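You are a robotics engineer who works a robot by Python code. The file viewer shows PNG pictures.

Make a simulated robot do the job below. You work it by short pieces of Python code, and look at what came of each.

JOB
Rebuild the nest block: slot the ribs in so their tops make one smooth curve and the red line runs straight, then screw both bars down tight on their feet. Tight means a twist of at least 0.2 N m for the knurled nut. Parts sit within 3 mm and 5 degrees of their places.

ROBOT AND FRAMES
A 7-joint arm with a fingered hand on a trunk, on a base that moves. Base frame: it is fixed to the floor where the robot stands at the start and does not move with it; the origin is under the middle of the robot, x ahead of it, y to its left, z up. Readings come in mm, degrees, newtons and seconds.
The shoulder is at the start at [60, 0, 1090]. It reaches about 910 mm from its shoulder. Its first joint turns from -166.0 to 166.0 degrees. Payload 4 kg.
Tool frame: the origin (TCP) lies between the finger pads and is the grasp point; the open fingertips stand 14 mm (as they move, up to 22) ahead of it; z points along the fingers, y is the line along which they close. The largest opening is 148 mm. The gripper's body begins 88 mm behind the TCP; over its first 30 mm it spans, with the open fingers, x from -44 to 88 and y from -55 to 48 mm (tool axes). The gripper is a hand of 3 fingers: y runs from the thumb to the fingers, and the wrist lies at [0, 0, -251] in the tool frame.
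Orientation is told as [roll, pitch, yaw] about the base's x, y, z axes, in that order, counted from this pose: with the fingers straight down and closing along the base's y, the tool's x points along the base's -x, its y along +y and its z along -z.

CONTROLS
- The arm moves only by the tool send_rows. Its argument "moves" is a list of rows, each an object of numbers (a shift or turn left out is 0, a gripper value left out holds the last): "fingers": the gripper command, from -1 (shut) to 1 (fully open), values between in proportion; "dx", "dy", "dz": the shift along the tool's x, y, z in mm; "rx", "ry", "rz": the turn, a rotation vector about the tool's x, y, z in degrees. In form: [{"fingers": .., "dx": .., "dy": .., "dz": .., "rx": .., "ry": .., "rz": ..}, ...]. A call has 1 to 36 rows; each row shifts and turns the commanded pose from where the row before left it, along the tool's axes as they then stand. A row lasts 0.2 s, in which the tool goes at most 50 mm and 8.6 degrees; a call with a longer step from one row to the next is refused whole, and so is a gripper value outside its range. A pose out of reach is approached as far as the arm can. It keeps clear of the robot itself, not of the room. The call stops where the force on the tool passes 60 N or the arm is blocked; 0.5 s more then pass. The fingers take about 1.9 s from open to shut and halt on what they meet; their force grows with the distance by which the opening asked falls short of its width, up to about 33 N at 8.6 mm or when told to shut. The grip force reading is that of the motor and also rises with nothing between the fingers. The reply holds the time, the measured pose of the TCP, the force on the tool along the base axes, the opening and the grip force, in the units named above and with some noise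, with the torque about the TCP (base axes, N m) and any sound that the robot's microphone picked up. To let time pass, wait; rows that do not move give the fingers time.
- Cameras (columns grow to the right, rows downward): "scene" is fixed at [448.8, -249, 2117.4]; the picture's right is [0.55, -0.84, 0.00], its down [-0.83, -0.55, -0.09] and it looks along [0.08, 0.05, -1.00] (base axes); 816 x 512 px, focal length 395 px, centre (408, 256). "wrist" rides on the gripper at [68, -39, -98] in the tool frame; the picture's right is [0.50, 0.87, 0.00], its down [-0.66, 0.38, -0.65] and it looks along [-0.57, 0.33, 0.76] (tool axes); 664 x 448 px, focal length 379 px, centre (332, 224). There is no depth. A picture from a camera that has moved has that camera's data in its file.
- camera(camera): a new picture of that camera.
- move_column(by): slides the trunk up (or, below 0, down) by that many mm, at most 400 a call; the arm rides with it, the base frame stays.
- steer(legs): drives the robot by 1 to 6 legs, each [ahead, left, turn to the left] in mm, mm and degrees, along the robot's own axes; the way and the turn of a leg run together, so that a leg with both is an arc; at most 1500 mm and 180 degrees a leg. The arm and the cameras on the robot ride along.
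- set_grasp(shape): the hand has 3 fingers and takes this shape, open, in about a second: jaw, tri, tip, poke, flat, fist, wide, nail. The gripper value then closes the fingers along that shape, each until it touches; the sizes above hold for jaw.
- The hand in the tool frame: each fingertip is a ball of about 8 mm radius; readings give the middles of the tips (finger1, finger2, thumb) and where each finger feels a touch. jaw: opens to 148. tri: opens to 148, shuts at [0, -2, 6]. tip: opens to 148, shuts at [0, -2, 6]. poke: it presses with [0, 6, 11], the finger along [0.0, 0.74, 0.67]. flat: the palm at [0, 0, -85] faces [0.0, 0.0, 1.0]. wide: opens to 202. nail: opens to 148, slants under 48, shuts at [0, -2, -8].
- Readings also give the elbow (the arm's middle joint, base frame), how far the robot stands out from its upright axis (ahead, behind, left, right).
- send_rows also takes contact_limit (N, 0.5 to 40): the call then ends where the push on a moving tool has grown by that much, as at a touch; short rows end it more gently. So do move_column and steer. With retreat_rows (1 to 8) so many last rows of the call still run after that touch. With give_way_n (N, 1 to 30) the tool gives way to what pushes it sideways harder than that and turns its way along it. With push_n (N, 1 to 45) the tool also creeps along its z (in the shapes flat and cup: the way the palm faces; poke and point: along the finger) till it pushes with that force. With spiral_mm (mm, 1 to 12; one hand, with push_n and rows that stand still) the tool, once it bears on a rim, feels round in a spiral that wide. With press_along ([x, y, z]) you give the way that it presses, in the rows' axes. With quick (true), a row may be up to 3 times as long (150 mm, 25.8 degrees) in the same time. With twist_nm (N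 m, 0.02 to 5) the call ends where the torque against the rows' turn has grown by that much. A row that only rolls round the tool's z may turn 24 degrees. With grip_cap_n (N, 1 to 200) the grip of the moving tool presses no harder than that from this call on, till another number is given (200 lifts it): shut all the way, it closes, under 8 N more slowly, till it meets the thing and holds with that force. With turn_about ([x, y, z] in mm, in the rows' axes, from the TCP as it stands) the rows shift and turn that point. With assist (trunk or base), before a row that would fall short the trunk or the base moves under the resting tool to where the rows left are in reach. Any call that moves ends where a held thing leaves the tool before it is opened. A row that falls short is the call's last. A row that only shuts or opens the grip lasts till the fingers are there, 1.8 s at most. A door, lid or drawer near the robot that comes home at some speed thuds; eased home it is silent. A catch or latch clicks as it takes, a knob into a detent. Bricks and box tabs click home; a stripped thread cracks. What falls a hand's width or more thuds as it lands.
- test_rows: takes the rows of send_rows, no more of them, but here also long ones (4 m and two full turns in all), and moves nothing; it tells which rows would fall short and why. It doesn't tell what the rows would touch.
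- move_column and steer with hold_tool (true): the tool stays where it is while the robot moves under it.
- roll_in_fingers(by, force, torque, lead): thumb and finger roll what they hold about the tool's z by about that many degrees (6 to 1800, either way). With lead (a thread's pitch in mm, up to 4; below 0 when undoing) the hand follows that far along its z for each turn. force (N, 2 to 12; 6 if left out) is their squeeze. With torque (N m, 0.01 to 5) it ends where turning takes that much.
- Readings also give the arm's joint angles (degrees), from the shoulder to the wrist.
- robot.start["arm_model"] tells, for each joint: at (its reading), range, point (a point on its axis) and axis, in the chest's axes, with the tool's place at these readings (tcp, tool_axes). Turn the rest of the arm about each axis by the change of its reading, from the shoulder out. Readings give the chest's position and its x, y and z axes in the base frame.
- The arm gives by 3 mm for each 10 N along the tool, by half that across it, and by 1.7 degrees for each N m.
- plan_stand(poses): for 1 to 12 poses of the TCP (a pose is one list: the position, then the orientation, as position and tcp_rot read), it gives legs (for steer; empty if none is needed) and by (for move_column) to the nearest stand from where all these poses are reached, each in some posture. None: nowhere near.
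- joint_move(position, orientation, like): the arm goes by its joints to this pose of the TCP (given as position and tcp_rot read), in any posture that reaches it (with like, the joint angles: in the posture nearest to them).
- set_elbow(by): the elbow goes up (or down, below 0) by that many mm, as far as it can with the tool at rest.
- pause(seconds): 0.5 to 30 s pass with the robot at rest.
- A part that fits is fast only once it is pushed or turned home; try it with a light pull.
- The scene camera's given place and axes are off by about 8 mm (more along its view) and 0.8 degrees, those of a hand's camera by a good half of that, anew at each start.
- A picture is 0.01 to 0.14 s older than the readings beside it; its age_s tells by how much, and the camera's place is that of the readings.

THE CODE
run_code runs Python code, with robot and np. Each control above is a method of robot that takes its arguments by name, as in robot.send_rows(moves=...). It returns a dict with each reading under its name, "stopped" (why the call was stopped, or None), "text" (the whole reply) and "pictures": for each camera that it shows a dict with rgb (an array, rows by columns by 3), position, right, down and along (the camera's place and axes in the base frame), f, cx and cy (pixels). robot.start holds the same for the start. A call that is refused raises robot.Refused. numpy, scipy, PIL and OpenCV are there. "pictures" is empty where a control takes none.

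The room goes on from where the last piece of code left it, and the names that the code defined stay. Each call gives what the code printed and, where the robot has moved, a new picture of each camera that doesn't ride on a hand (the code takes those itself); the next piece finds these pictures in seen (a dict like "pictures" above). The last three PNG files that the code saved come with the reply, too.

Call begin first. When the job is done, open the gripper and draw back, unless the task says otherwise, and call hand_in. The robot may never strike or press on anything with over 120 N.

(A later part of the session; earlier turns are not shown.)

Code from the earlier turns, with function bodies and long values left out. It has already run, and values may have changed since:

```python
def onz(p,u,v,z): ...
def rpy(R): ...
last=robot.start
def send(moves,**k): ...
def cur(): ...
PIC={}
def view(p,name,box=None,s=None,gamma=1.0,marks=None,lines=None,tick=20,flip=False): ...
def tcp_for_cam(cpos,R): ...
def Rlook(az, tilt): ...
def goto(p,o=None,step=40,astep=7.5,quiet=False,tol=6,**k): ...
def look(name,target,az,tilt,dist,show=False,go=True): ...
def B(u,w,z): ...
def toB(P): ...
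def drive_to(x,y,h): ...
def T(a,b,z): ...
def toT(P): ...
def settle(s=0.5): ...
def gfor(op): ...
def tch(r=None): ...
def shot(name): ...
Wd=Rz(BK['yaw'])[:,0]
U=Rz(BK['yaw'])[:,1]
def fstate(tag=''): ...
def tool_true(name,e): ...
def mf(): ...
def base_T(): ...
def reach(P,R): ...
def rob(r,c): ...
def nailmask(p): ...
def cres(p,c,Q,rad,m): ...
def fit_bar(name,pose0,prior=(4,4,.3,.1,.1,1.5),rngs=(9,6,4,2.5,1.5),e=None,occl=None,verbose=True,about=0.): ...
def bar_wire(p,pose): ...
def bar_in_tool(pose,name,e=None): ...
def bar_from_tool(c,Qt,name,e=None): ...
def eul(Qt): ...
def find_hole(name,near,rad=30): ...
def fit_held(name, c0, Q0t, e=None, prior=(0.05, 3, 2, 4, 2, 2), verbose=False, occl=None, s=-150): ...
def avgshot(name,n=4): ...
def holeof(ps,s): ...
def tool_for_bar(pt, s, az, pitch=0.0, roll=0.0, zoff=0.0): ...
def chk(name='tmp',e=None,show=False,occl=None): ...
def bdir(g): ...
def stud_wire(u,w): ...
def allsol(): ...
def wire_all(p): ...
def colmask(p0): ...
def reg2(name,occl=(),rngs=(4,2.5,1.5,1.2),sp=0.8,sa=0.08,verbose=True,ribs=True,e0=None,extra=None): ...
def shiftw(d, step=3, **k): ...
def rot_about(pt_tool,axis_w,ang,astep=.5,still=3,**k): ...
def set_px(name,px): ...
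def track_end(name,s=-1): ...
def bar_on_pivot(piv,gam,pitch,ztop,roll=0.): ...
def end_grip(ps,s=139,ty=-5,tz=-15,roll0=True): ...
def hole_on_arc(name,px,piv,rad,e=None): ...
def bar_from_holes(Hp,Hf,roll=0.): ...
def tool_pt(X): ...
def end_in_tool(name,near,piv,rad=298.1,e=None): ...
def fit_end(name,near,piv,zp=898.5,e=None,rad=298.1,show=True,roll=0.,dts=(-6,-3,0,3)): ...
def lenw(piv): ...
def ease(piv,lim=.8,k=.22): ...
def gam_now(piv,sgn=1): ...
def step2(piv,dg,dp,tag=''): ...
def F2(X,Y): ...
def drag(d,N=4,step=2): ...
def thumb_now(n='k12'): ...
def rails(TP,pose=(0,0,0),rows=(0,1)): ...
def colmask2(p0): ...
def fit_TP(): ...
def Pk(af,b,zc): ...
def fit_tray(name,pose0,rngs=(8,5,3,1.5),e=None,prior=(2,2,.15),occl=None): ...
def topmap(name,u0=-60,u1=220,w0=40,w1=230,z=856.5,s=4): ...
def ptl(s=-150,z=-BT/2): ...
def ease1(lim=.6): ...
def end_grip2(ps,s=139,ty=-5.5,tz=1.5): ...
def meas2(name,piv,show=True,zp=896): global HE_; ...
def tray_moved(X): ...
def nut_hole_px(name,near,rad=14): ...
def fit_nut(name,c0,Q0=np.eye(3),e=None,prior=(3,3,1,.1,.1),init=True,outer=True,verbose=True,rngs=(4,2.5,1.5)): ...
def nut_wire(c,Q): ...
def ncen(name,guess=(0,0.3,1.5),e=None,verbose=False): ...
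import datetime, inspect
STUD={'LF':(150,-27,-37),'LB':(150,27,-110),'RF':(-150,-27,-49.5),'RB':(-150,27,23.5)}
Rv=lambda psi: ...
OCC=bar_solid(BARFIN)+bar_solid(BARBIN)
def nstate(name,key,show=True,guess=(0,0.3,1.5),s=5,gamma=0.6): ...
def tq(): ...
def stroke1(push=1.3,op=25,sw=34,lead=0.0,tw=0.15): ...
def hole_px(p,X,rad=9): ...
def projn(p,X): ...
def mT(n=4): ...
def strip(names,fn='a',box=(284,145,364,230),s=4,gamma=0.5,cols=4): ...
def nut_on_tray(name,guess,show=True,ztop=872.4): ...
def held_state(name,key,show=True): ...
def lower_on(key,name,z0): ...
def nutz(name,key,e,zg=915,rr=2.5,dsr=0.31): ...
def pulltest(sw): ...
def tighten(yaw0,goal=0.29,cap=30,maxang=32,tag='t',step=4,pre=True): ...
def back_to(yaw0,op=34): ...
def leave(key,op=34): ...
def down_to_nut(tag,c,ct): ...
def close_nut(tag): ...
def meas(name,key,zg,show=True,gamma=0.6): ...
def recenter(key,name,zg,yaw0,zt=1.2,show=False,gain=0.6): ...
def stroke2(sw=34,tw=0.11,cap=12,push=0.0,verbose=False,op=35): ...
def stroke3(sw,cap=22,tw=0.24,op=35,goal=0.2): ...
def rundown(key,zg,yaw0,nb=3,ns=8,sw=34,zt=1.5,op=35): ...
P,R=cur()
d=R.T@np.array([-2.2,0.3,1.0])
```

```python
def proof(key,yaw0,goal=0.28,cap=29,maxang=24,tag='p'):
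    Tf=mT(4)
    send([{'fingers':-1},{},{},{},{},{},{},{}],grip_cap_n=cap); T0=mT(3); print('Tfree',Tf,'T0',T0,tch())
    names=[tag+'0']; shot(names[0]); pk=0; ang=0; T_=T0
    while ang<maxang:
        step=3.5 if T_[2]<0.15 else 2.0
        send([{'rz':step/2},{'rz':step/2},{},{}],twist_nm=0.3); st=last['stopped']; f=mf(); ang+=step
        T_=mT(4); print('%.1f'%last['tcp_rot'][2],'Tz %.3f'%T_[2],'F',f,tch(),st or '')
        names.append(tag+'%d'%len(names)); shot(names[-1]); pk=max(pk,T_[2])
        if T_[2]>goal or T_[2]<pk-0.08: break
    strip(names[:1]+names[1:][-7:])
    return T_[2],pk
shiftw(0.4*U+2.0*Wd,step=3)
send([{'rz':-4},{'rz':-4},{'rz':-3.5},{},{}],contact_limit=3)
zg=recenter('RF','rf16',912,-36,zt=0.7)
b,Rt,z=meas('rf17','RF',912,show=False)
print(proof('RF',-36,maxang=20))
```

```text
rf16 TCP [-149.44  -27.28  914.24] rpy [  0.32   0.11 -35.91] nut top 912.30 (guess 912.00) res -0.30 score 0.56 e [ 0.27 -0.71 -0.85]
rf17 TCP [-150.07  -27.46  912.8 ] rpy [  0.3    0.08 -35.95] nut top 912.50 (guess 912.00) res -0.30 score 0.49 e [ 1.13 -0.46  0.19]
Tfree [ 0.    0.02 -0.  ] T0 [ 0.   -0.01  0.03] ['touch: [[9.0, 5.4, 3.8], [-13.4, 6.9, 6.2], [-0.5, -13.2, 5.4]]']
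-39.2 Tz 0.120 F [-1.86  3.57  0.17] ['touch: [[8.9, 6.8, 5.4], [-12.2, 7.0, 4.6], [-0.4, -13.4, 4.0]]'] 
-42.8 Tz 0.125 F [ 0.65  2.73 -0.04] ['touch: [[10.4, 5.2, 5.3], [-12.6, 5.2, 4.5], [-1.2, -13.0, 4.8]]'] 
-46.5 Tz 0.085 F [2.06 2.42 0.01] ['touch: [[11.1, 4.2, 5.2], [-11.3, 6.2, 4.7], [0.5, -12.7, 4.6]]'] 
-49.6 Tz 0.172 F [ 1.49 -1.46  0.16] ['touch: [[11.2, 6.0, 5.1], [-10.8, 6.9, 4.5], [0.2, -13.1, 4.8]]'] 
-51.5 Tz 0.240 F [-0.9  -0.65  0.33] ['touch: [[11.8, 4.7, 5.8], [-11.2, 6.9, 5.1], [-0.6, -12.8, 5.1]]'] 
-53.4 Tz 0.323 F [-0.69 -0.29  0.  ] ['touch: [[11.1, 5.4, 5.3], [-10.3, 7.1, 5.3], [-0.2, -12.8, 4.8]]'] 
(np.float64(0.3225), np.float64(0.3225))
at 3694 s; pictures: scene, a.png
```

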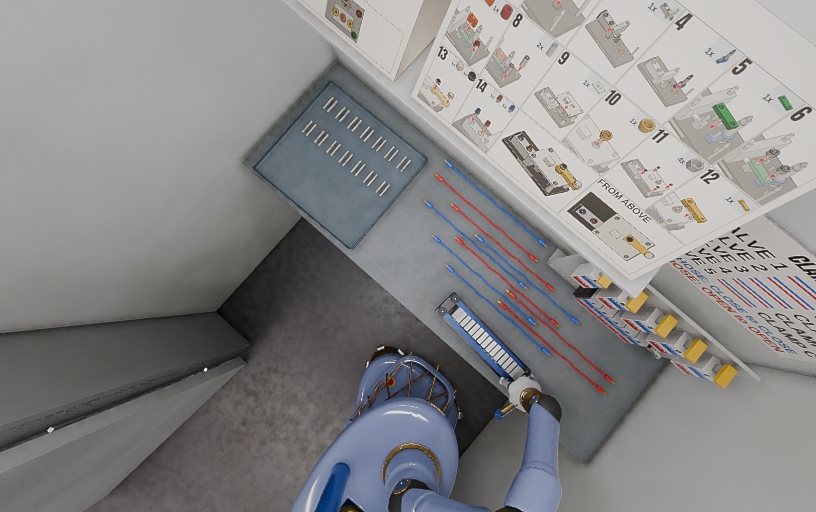

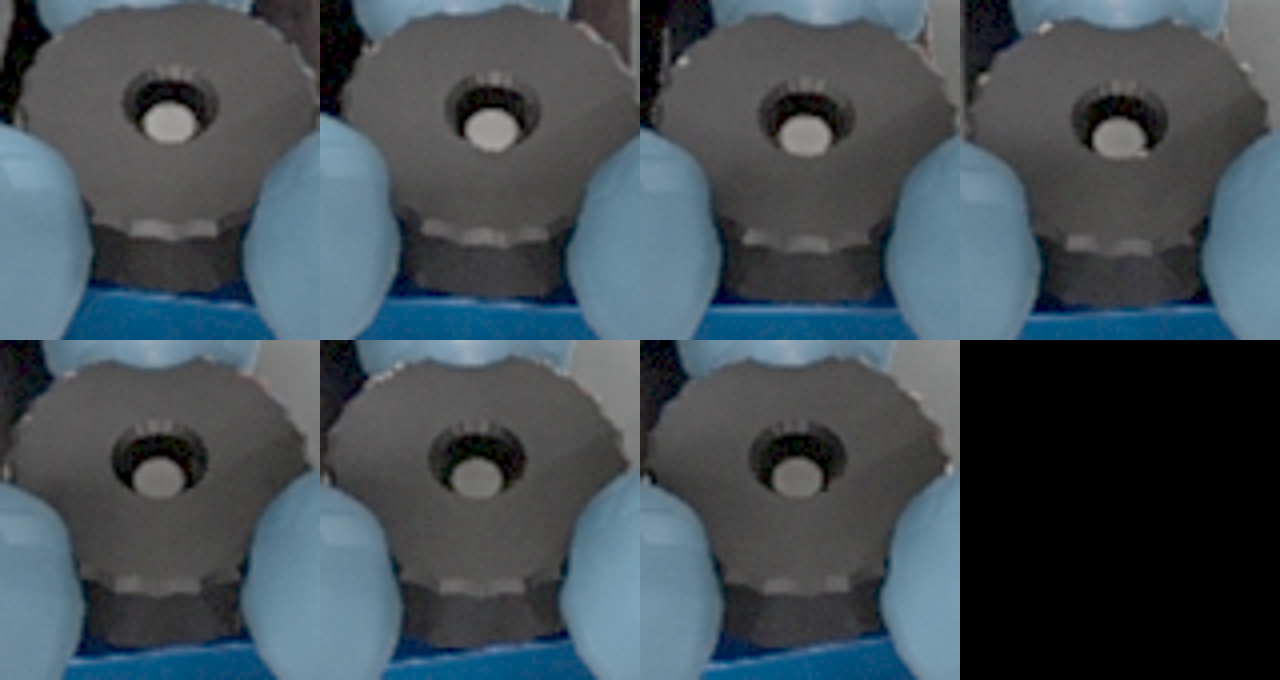

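```python
def leave(key,op=36):
    u,w,psi=STUD[key]
    send([{'rz':-2.5},{},{}]); print('eased',mT(2))
    send([{'fingers':gfor(op)},{},{},{},{}]); fstate('open')
    if tch(): settle(0.8); fstate('open2')
    dy=(last['tcp_rot'][2]-psi+180)%360-180
    send([{'rz':dy/3}]*3+[{},{}],contact_limit=3); fstate('mid')
    send([{'dz':-3}]*5+[{},{}],contact_limit=3); print(last['stopped']); fstate('up')
    assert not last['stopped'] and not tch()
    send([{'dz':-10}]*5,contact_limit=5); assert not last['stopped']
    send([{'dz':-20}]*3+[{}])
leave('RF')
print(cur()[0]); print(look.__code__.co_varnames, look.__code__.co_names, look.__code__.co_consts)
shot('rfdone'); view(PIC['rfdone'],'a',box=(0,0,664,448),s=2,flip=True,gamma=0.8)
```

```text
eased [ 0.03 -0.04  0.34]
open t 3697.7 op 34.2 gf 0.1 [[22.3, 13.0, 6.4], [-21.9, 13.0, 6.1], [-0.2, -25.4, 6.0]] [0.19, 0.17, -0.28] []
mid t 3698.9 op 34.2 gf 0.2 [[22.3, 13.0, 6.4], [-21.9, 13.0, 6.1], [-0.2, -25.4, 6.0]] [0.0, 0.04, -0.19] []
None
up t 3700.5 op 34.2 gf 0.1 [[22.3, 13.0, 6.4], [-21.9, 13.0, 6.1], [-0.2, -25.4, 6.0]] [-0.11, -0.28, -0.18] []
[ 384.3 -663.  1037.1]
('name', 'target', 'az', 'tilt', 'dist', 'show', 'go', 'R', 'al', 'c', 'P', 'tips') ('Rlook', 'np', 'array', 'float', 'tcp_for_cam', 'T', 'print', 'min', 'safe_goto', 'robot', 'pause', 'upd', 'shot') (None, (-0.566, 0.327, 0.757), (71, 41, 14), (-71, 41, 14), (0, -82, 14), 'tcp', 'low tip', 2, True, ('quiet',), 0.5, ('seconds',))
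at 3704 s; pictures: scene, a.png
```

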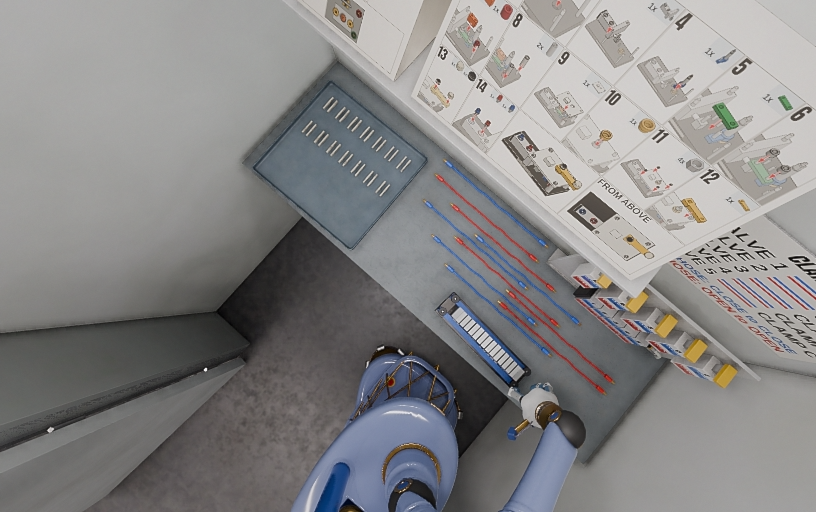

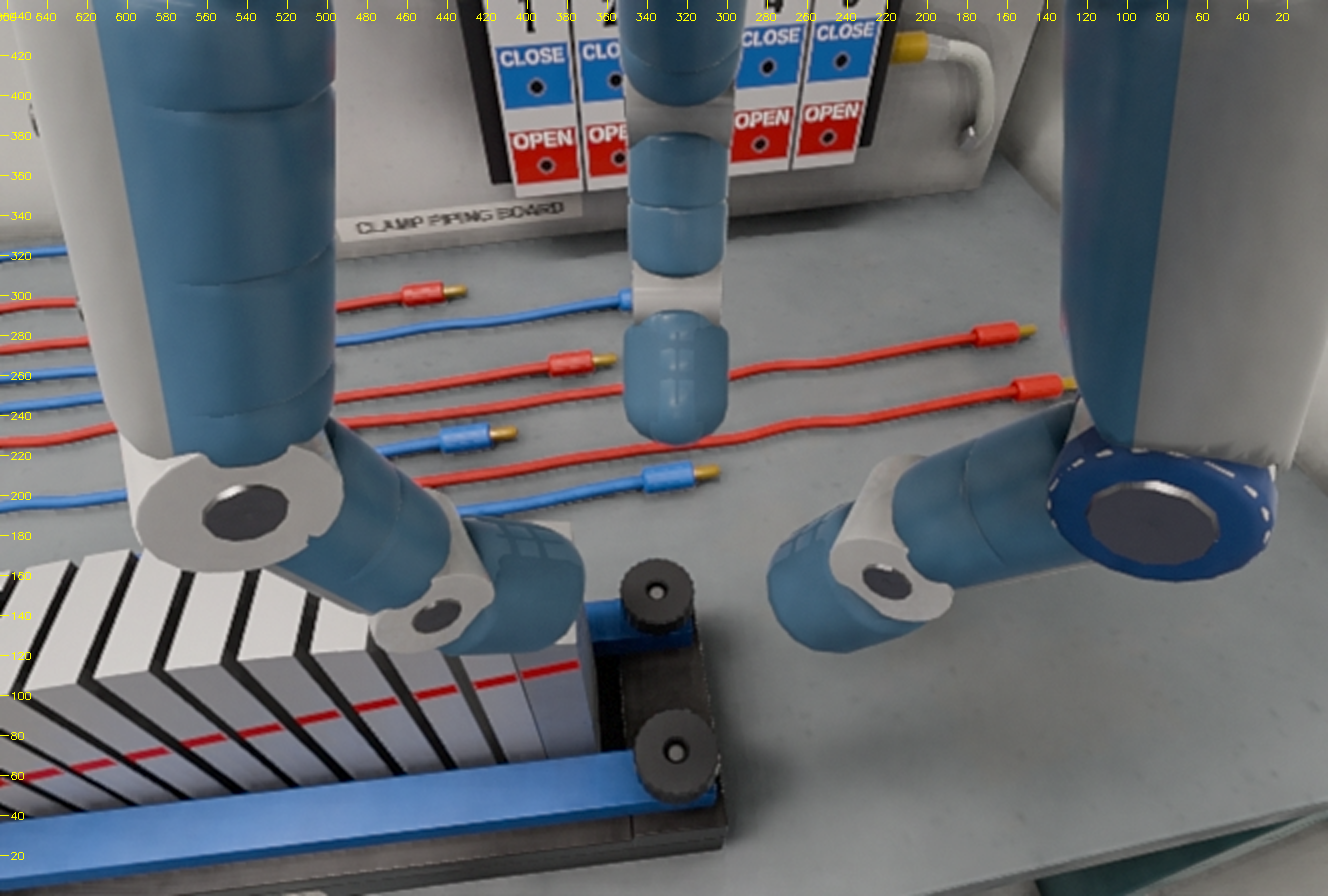

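```python
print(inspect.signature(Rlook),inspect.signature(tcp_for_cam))
for az,tilt,dist in [(-13,70,200),(-13,80,200),(-13,85,220)]:
    R=Rlook(az,tilt); al=R@np.array([-0.566,0.327,0.757]); c=B(-120,-35,895)-al*dist
    P=tcp_for_cam(c,R)
    tips=[toB(P+R@np.array(t)) for t in [(71,41,14),(-71,41,14),(0,-82,14)]]
    print(az,tilt,'along',al,'toolz',R[:,2],'rpy',rpy(R),'cam',toB(c),'tcp',toB(P),'tips',np.round(tips).tolist(),'wrist',toT(P-251*R[:,2]),reach(P,R))
print(base_T())
```

```text
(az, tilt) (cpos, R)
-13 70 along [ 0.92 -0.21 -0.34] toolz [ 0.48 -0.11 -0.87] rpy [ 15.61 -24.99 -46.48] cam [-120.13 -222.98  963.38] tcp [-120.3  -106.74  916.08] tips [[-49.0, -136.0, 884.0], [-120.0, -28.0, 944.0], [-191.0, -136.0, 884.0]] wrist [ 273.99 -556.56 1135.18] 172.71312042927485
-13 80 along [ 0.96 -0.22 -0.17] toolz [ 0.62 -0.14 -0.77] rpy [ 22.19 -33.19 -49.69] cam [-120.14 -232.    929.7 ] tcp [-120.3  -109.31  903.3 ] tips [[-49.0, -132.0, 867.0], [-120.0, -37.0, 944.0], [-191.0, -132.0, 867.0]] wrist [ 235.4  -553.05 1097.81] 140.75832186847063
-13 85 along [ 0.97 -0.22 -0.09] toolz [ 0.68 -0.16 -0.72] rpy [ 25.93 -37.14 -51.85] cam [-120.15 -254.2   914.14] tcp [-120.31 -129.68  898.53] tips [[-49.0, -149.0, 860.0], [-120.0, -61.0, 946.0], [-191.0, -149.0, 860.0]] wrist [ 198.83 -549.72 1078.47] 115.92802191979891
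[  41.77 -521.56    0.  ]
at 3704 s; pictures: none, as the robot has not moved
```

```python
sc=PIC.get('scene') or None
p=robot.camera(camera='scene')['pictures']['scene']
for nm,uv in [('rightwall1',(500,400)),('rightwall2',(428,494)),('box corner',(385,468)),('box2',(372,490)),('box3',(368,511)),('leftwall',(220,308)),('door1',(245,355)),('door2',(170,430)),('door3',(92,510))]:
    print(nm,[toT(onz(p,*uv,z)).round().tolist() for z in (0,500,900)])
view(p,'a',box=(60,280,560,512),s=2,gamma=0.6)
```

```text
rightwall1 [[370.0, -917.0, 0.0], [395.0, -744.0, 500.0], [416.0, -606.0, 900.0]]
rightwall2 [[-230.0, -939.0, 0.0], [-63.0, -761.0, 500.0], [71.0, -619.0, 900.0]]
box corner [[-279.0, -690.0, 0.0], [-100.0, -571.0, 500.0], [43.0, -476.0, 900.0]]
box2 [[-404.0, -711.0, 0.0], [-195.0, -587.0, 500.0], [-29.0, -488.0, 900.0]]
box3 [[-493.0, -763.0, 0.0], [-264.0, -627.0, 500.0], [-80.0, -518.0, 900.0]]
leftwall [[-245.0, 511.0, 0.0], [-74.0, 347.0, 500.0], [63.0, 215.0, 900.0]]
door1 [[-336.0, 243.0, 0.0], [-144.0, 141.0, 500.0], [10.0, 60.0, 900.0]]
door2 [[-870.0, 274.0, 0.0], [-551.0, 165.0, 500.0], [-297.0, 79.0, 900.0]]
door3 [[-1413.0, 299.0, 0.0], [-966.0, 184.0, 500.0], [-609.0, 93.0, 900.0]]
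at 3704 s; pictures: a.png
```

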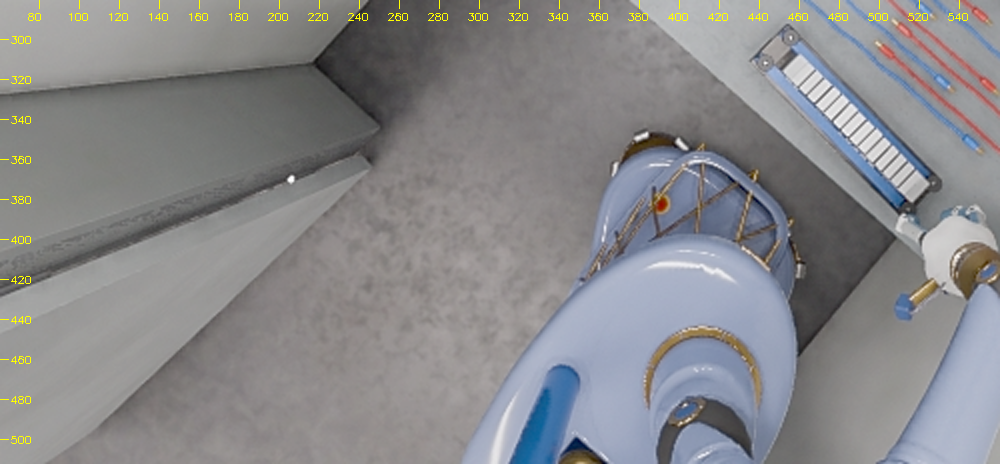

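```python
def approach(key,tag):
    u,w,psi=STUD[key]; R=Rv(psi)
    send([{'fingers':gfor(34)},{}])
    P,_=cur()
    goto(B(u,w,max(P[2],1035)),R)
    goto(B(u,w,1002),R,step=15); settle(0.5)
    shot(tag+'0'); e,m=reg2(tag+'0',occl=OCC,rngs=(7,4,2.5,1.5,1.2),verbose=False); b=toB(tool_true(tag+'0',e)[0]); print(b)
    shiftw((u-b[0])*0.8*U+(w-b[1])*0.8*Wd+np.array([0,0,-8]),step=4)
    send([{'dz':5}]*6+[{},{}],contact_limit=3); assert not last['stopped']
    shot(tag+'1'); e,m=reg2(tag+'1',occl=OCC,rngs=(7,4,2.5,1.5,1.2),verbose=False); b=toB(tool_true(tag+'1',e)[0]); print(b)
    shiftw((u-b[0])*0.7*U+(w-b[1])*0.7*Wd+np.array([0,0,-4]),step=4)
    n=6; send([{'dz':(b[2]-4-929)/n}]*n+[{},{},{}],contact_limit=3); assert not last['stopped']
    shot(tag+'2'); e,m=reg2(tag+'2',occl=OCC,rngs=(7,4,2.5,1.5,1.2),verbose=False); b=toB(tool_true(tag+'2',e)[0]); print(b)
    shiftw((u-b[0])*0.6*U+(w-b[1])*0.6*Wd,step=4)
    n=6; send([{'dz':(b[2]-913.3)/n}]*n+[{},{},{}],contact_limit=3); print(last['stopped']); fstate()
approach('RB','vb')
send([{'rz':-4}]*3+[{},{}],contact_limit=3)
zg=recenter('RB','vb3',912,35.5,zt=0.7)
b,Rt,z=meas('vb4','RB',912,show=False)
print(proof('RB',35.5,goal=0.27,maxang=24))
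```

```text
t 3707.1 pos [440.0, -678.1, 1038.2] rot [-0.1, 0.1, 23.9] F [-0.8, 0.3, 0.6] T [-0.03, -0.01, 0.01] open 33.3 gf 0.1 stop None
t 3708.1 pos [440.2, -672.3, 1002.6] rot [0.0, -0.3, 23.3] F [0.0, -0.4, 0.1] T [0.0, -0.01, -0.02] open 33.3 gf 0.1 stop None
[-146.77   27.81 1003.56]
[-150.17   27.29  964.32]
[-149.96   26.77  929.3 ]
None
 t 3717.6 op 33.3 gf 0.0 [[21.6, 12.0, 5.4], [-21.9, 13.0, 6.1], [-0.2, -25.4, 6.0]] [0.05, 0.02, -0.16] []
vb3 TCP [-149.44   26.98  911.8 ] rpy [-0.02 -0.31 35.28] nut top 911.90 (guess 912.00) res 0.00 score 0.51 e [ 2.14 -0.31  1.55]
vb4 TCP [-150.07   26.51  912.63] rpy [-0.11 -0.42 35.2 ] nut top 912.00 (guess 912.00) res -0.30 score 0.48 e [0.49 0.24 1.2 ]
Tfree [ 0.01 -0.01 -0.01] T0 [ 0.   -0.03 -0.03] ['touch: [[9.1, 4.4, 4.9], [-11.2, 5.7, 5.8], [-1.0, -13.3, 6.4]]']
32.2 Tz 0.017 F [-1.98 -0.27 -0.41] ['touch: [[9.5, 4.3, 5.2], [-10.9, 6.5, 6.2], [-0.9, -14.2, 6.1]]'] 
28.8 Tz 0.053 F [-4.22  0.22  0.  ] ['touch: [[11.3, 5.3, 5.5], [-11.0, 7.7, 5.7], [0.1, -14.5, 5.9]]'] 
25.2 Tz 0.175 F [-2.35  1.74 -0.08] ['touch: [[11.6, 5.1, 4.6], [-9.9, 7.6, 5.5], [-0.1, -12.5, 6.6]]'] 
23.6 Tz 0.255 F [-2.84  1.93  0.04] ['touch: [[11.1, 5.2, 5.1], [-11.1, 6.5, 4.4], [0.2, -13.0, 5.7]]'] 
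21.6 Tz 0.358 F [-1.76  0.74  0.04] ['touch: [[10.9, 5.3, 5.4], [-11.2, 6.2, 4.7], [-0.2, -12.8, 5.8]]'] 
(np.float64(0.35750000000000004), np.float64(0.35750000000000004))
at 3735 s; pictures: scene, a.png
```

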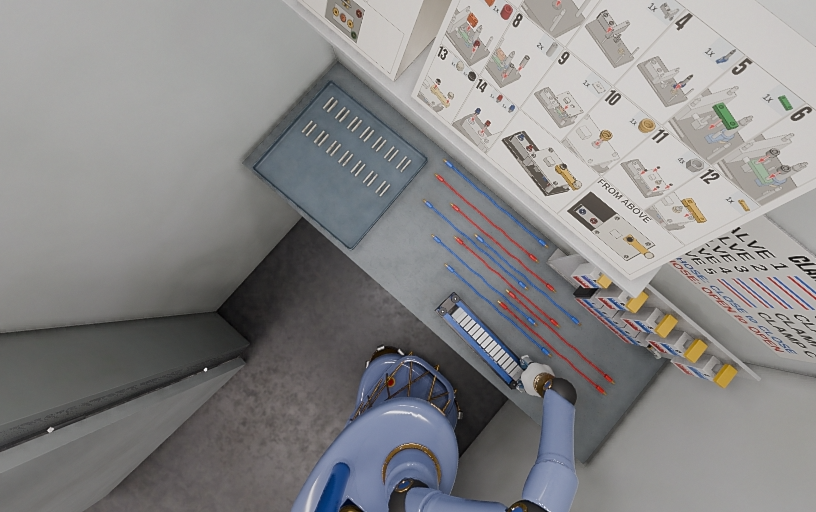

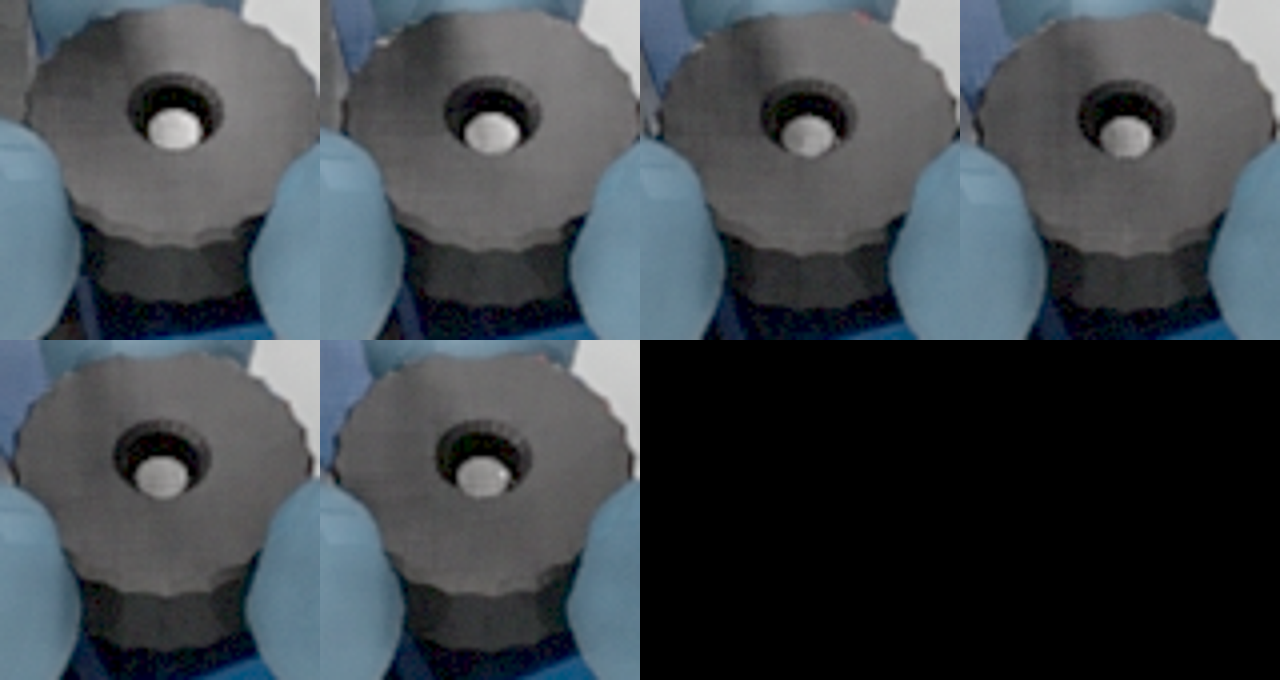

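```python
leave('RB')
P,R=cur(); goto(np.array([P[0],P[1],1060]),R)
goto(T(490,-520,1060),Rv(-50))
drive_to(*T(40,-250,0)[:2],-7.8); print(base_T())
approach('LB','wb')
send([{'rz':-4}]*4+[{},{}],contact_limit=3)
zg=recenter('LB','wb3',911.3,-94,zt=0.8)
b,Rt,z=meas('wb4','LB',911.3,show=False)
print(proof('LB',-94,goal=0.27,maxang=26))
```

```text
eased [0.02 0.01 0.33]
open t 3738.4 op 37.2 gf 0.1 [[23.0, 12.9, 6.3], [-23.3, 12.9, 5.4], [-0.6, -25.1, 5.2]] [-0.62, 0.5, -0.21] []
mid t 3739.6 op 37.2 gf 0.1 [[23.0, 12.9, 6.3], [-23.3, 12.9, 5.4], [-0.6, -25.1, 5.2]] [0.12, -0.02, -0.22] []
None
up t 3741.2 op 37.2 gf 0.0 [[23.0, 12.9, 6.3], [-23.3, 12.9, 5.4], [-0.6, -25.1, 5.2]] [-0.24, 0.03, 0.39] []
t 3745.4 pos [437.8, -677.8, 1058.8] rot [0.0, -0.2, 23.4] F [-0.5, -0.2, -0.1] T [-0.03, 0.01, 0.01] open 37.2 gf 0.0 stop None
t 3747.7 pos [411.0, -579.8, 1059.3] rot [-0.2, -0.4, -50.2] F [0.1, -1.0, -0.9] T [0.01, 0.0, -0.02] open 37.2 gf 0.0 stop None
base [9.5, -245.7, -7.5] None  tcp [447.3, -307.6, 1058.7]
[  42.76 -242.14    0.  ]
t 3752.7 pos [505.4, -383.8, 1058.4] rot [-0.3, -0.2, -109.9] F [-0.2, 0.0, 0.8] T [-0.02, -0.02, -0.01] open 33.1 gf 0.1 stop None
t 3753.9 pos [509.5, -382.6, 1002.0] rot [0.1, 0.2, -110.2] F [0.0, 0.3, -0.2] T [0.01, 0.03, -0.03] open 33.1 gf 0.1 stop None
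[ 152.21   27.91 1003.52]
[150.29  26.98 965.22]
[148.69  27.67 928.6 ]
None
 t 3763.6 op 33.1 gf 0.0 [[21.5, 12.5, 6.1], [-22.3, 12.5, 5.3], [-0.6, -25.1, 5.2]] [0.12, 0.04, -0.03] []
wb3 TCP [150.43  26.31 914.76] rpy [  0.18   0.1  -93.96] nut top 911.60 (guess 911.30) res 0.30 score 0.65 e [-0.31  0.37  0.26]
wb4 TCP [150.44  26.26 913.3 ] rpy [  0.09   0.05 -94.01] nut top 911.50 (guess 911.30) res 0.30 score 0.58 e [0.37 1.19 0.4 ]
Tfree [-0.01 -0.   -0.  ] T0 [-0.01  0.04  0.  ] ['touch: [[9.7, 7.2, 4.5], [-12.5, 6.8, 4.9], [-0.9, -11.3, 5.6]]']
-97.5 Tz 0.058 F [-3.2   3.74  0.76] ['touch: [[12.0, 6.3, 5.8], [-12.7, 4.9, 5.3], [-1.5, -10.5, 5.5]]'] 
-100.9 Tz 0.065 F [-5.54  3.02  0.27] ['touch: [[11.1, 6.0, 5.4], [-11.7, 6.9, 5.5], [-1.8, -11.3, 5.5]]'] 
-104.0 Tz 0.153 F [-7.07  1.61  1.07] ['touch: [[10.8, 6.6, 5.3], [-12.4, 7.2, 5.2], [-1.0, -11.0, 5.1]]'] 
-106.2 Tz 0.278 F [-12.87 -14.78   0.16] ['touch: [-, -, [1.9, -7.1, 3.5]]'] 
(np.float64(0.2775), np.float64(0.2775))
at 3779 s; pictures: scene, a.png
```

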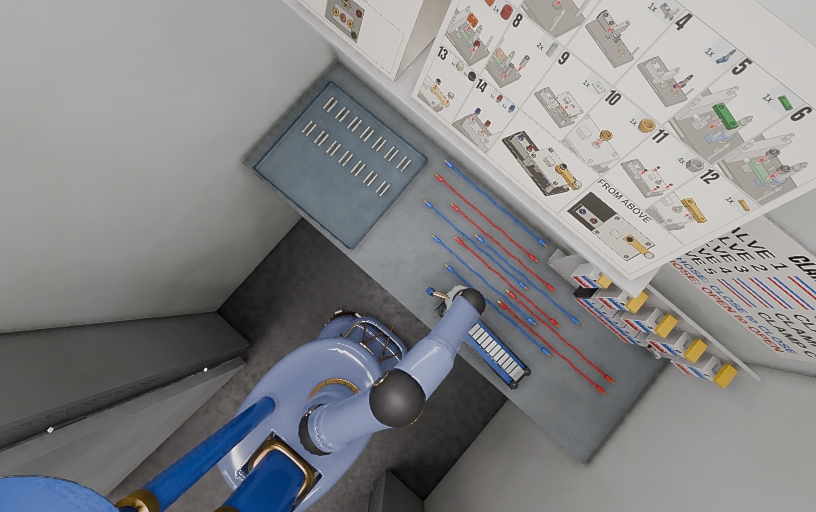

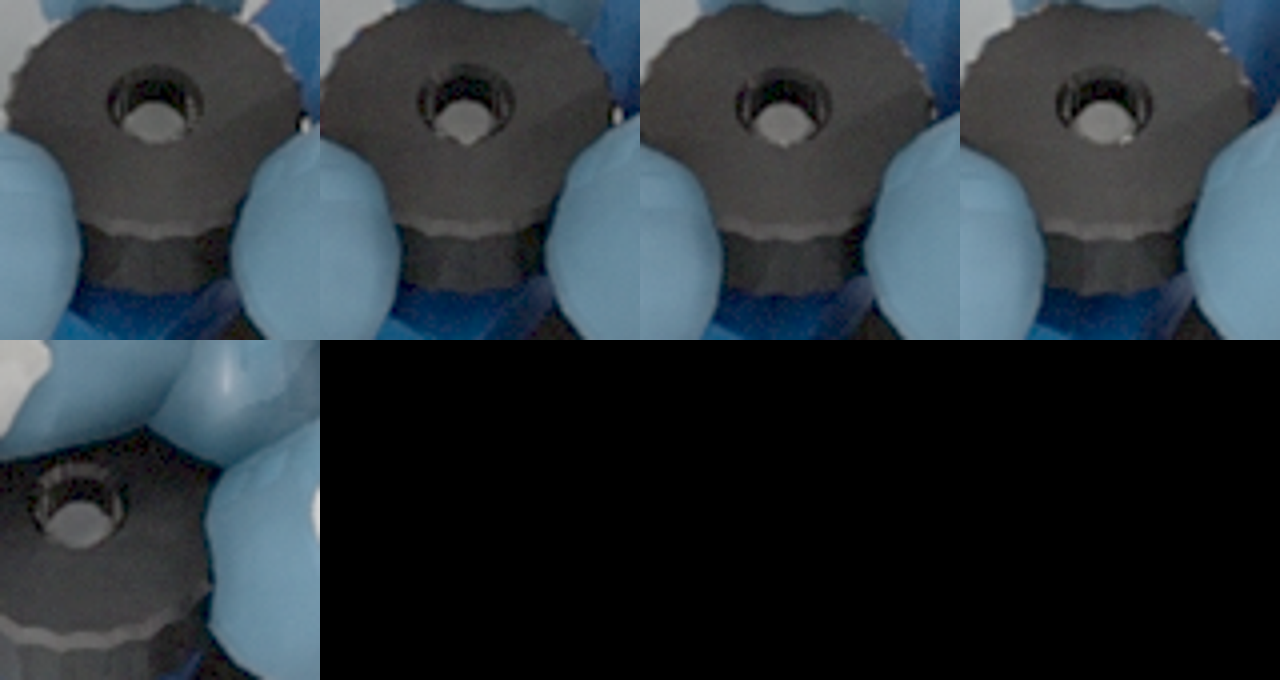

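```python
print(last['text'])
shot('wb5'); view(PIC['wb5'],'b',box=(130,90,530,400),s=3,flip=True,gamma=0.7)
send([{'fingers':gfor(36)},{},{},{},{}]); fstate('open'); print(last['position'],last['tcp_rot'])
shot('wb6'); view(PIC['wb6'],'a',box=(130,90,530,400),s=3,flip=True,gamma=0.7)
```

```text
t: 3779.2
position: [501.7, -390.5, 911.6]
tcp_rot: [-0.1, -0.3, -106.2]
force: [-14.8, -18.1, 0.9]
mean force: [-14.71, -18.61, -0.22]
torque: [-0.03, 0.1, 0.28]
opening: 14.7
gripper_force: 29.2
shape: tip
fingertips: [[-10.4, 8.0, -4.8], [-8.9, -2.7, -0.5], [-0.3, -13.7, 3.8]]
touch: [-, -, [1.9, -7.1, 3.5]]
joint angles: [13.4, 35.8, 4.8, 106.2, -5.0, 38.3, 3.1]
elbow: [282.4, -333.6, 1391.5]
joints allow a turn about the tool's z of: [220.0, -220.0]
trunk travel left (down, up): [-576.0, 14.0]
robot x, y, heading: [6.7, -247.2, -7.5]
stands out: [557.0, 329.0, 306.0, 320.0]
chest position: [8.0, -248.3, 1140.2]
chest axes: [[0.9916, -0.1295, 0.001], [0.1295, 0.9916, 0.0018], [-0.0012, -0.0017, 1.0]]
open t 3783.0 op 34.1 gf 0.1 [[6.3, 13.5, 0.3], [-22.5, 13.7, 6.1], [0.4, -26.6, 6.0]] [-1.57, -9.61, 6.22] ['touch: [[10.6, 11.4, 5.1], -, [-7.1, -36.7, -15.2]]']
[498.7, -402.2, 915.3] [0.2, -0.7, -107.0]
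at 3783 s; pictures: scene, b.png, a.png
```

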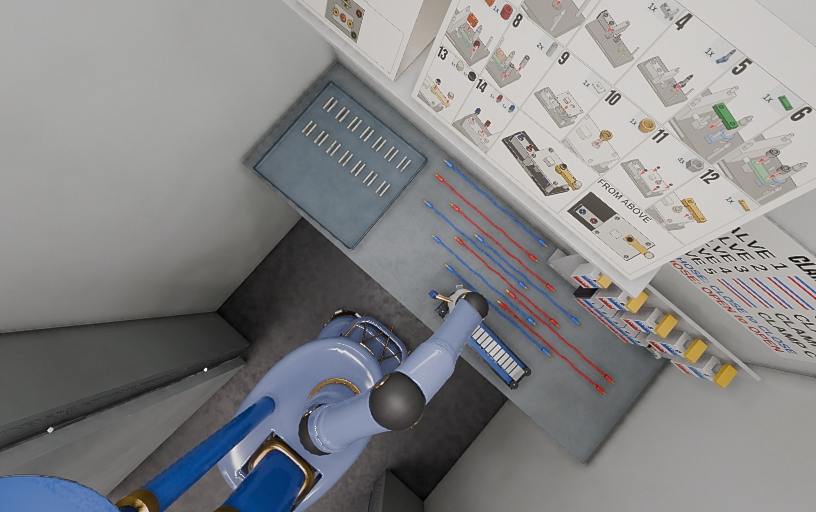

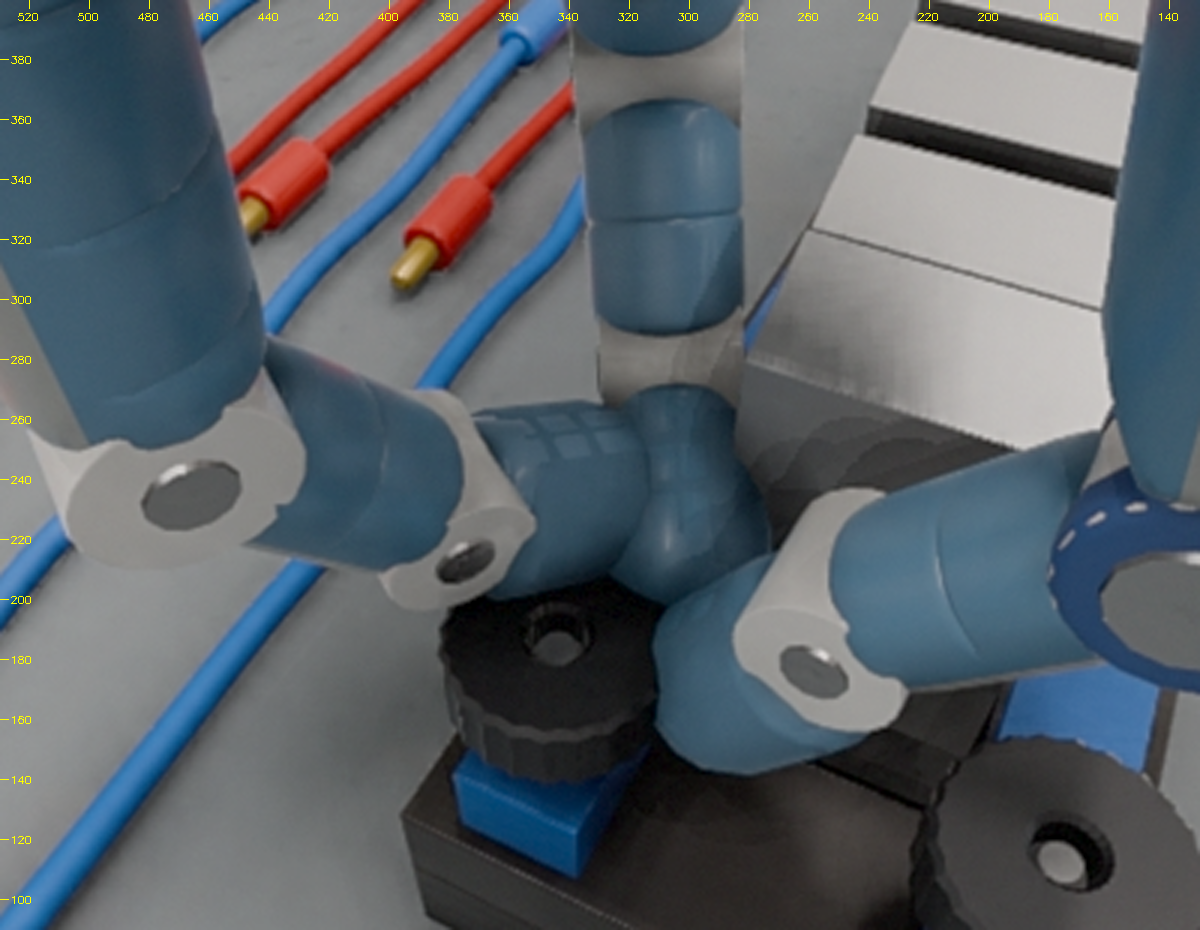

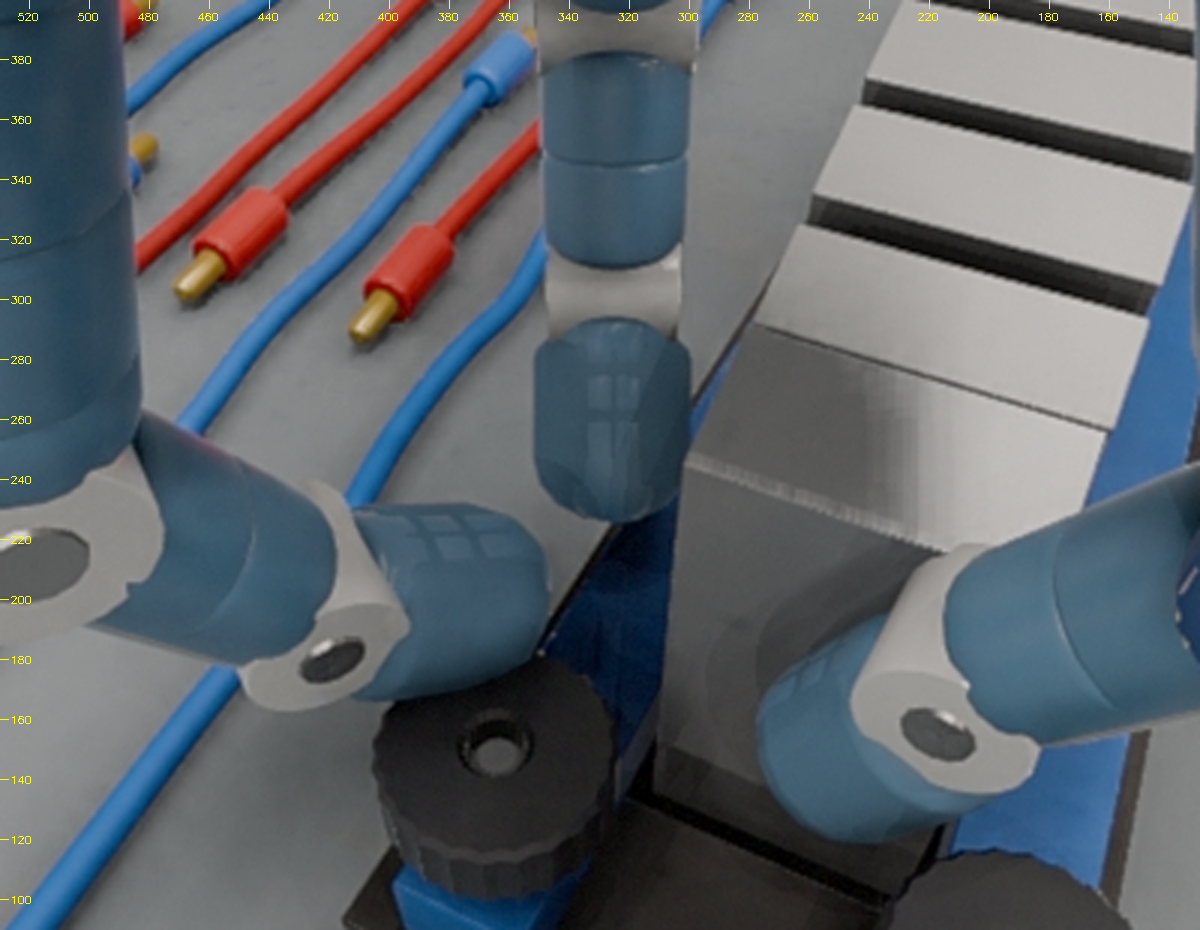

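```python
for i in range(6):
    send([{'dz':-2.5},{},{},{}],contact_limit=8); fstate(str(i)); print('   ',last['position'],last['stopped'])
    if not tch() and np.linalg.norm(mf() if mf() is not None else last['force'])<1.5: break
shot('wb7'); view(PIC['wb7'],'a',box=(130,60,530,370),s=3,flip=True,gamma=0.7)
```

```text
0 t 3784.2 op 35.8 gf 0.0 [[22.9, 12.9, 5.6], [-22.5, 13.7, 6.1], [0.5, -25.9, 6.0]] [-0.09, 0.08, 0.3] []
    [507.7, -383.2, 915.2] None
at 3784 s; pictures: scene, a.png
```

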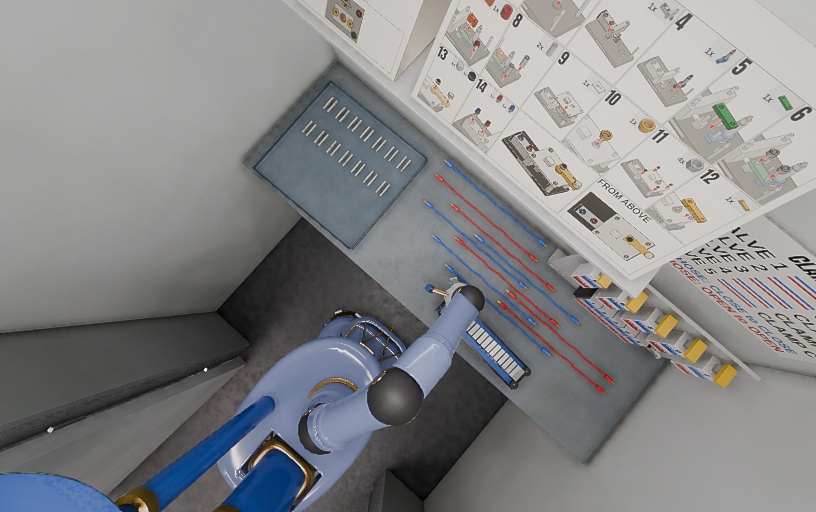

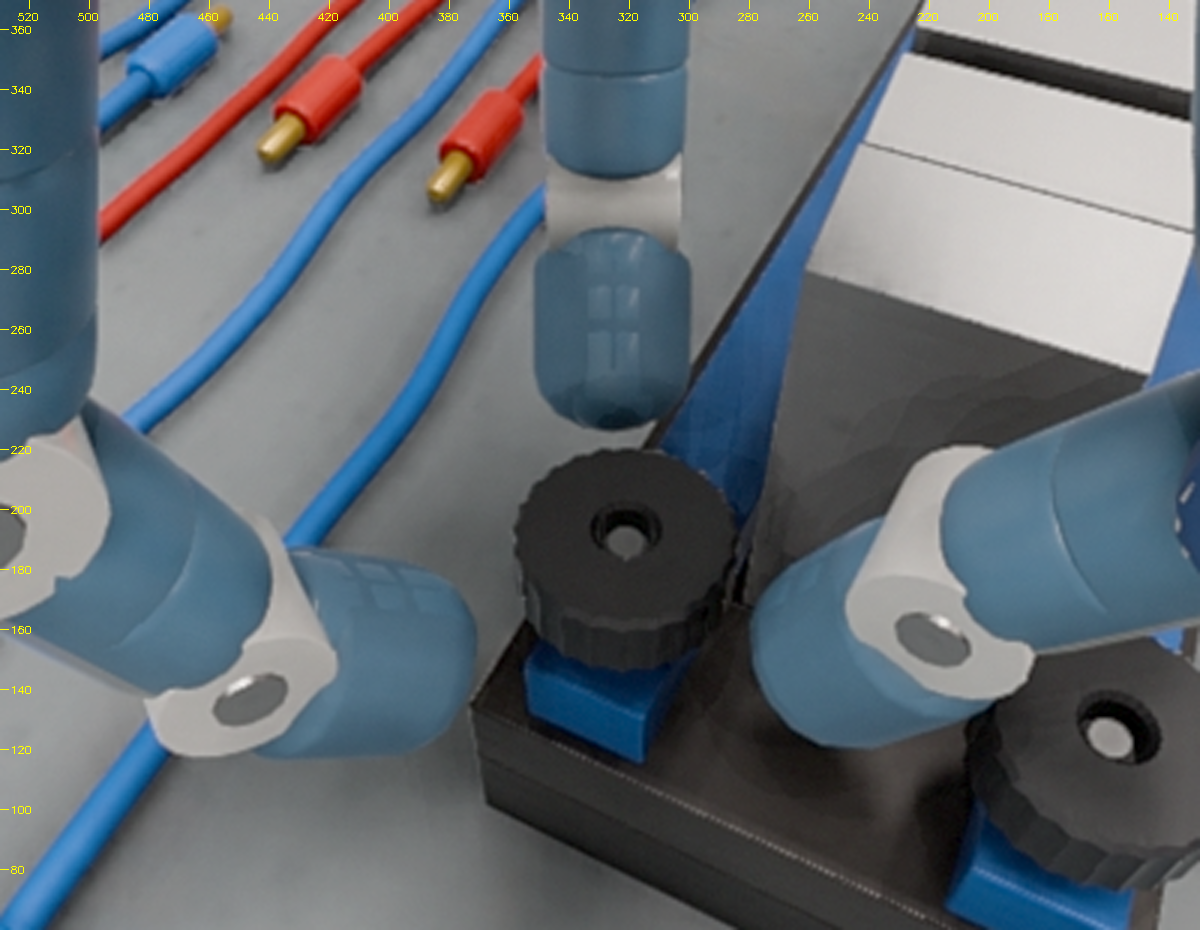

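```python
def tips_():
    return np.array(last['fingertips'],float)
def null_side(thr=2.0,k=0.18):
    for j in range(2):
        f=mf()
        if f is None: send([{},{}]); f=mf()
        if np.hypot(f[0],f[1])<thr: break
        d=cur()[1].T@np.array([f[0]*k,f[1]*k,0]); send([{'dx':d[0],'dy':d[1]},{},{},{}])
    return mf()
def proof(key,yaw0,goal=0.26,cap=26,maxang=24,tag='p'):
    Tf=mT(4)
    send([{'fingers':-1},{},{},{},{},{},{},{}],grip_cap_n=cap); f=null_side(); T0=mT(3); print('Tfree',Tf,'T0',T0,'F',f,tch())
    names=[tag+'0']; shot(names[0]); pk=0; ang=0; T_=T0
    while ang<maxang:
        step=3.0 if T_[2]<0.12 else 1.6
        send([{'rz':step/2},{'rz':step/2},{},{},{}],twist_nm=0.3); st=last['stopped']; f0=mf(); ang+=step
        if tips_()[0,0]<11.5: print('finger drift',last['fingertips']); break
        f=null_side()
        T_=mT(4); print('%.1f'%last['tcp_rot'][2],'Tz %.3f'%T_[2],'F',f0,f,tch(),st or '')
        names.append(tag+'%d'%len(names)); shot(names[-1]); pk=max(pk,T_[2])
        if T_[2]>goal or T_[2]<pk-0.08 or tips_()[0,0]<11.5: break
    strip(names[:1]+names[1:][-7:])
    return T_[2],pk
send([{'fingers':gfor(34)},{},{}])
dy=(last['tcp_rot'][2]+94+180)%360-180
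send([{'rz':dy/3}]*3+[{},{}],contact_limit=3)
zg=recenter('LB','wb8',911.3,-94,zt=0.3,gain=0.75)
zg=recenter('LB','wb9',911.3,-94,zt=0.3,gain=0.6)
b,Rt,z=meas('wb10','LB',911.3,show=False); fstate()
strip(['wb4','wb10'],fn='b',cols=2,s=7,box=(274,135,374,240))
```

```text
wb8 TCP [149.99  27.28 915.68] rpy [  0.35  -0.11 -94.26] nut top 911.70 (guess 911.30) res 0.15 score 0.76 e [-0.46  0.29  1.31]
wb9 TCP [150.22  27.28 912.06] rpy [  0.29  -0.03 -93.77] nut top 911.70 (guess 911.30) res 0.15 score 0.64 e [0.57 0.37 0.43]
wb10 TCP [150.23  27.28 912.06] rpy [  0.29  -0.03 -93.77] nut top 911.70 (guess 911.30) res 0.15 score 0.64 e [0.57 0.38 0.43]
 t 3786.7 op 34.3 gf 0.1 [[22.6, 13.8, 6.2], [-21.4, 12.2, 5.6], [0.4, -25.0, 5.3]] None []
at 3787 s; pictures: scene, b.png
```

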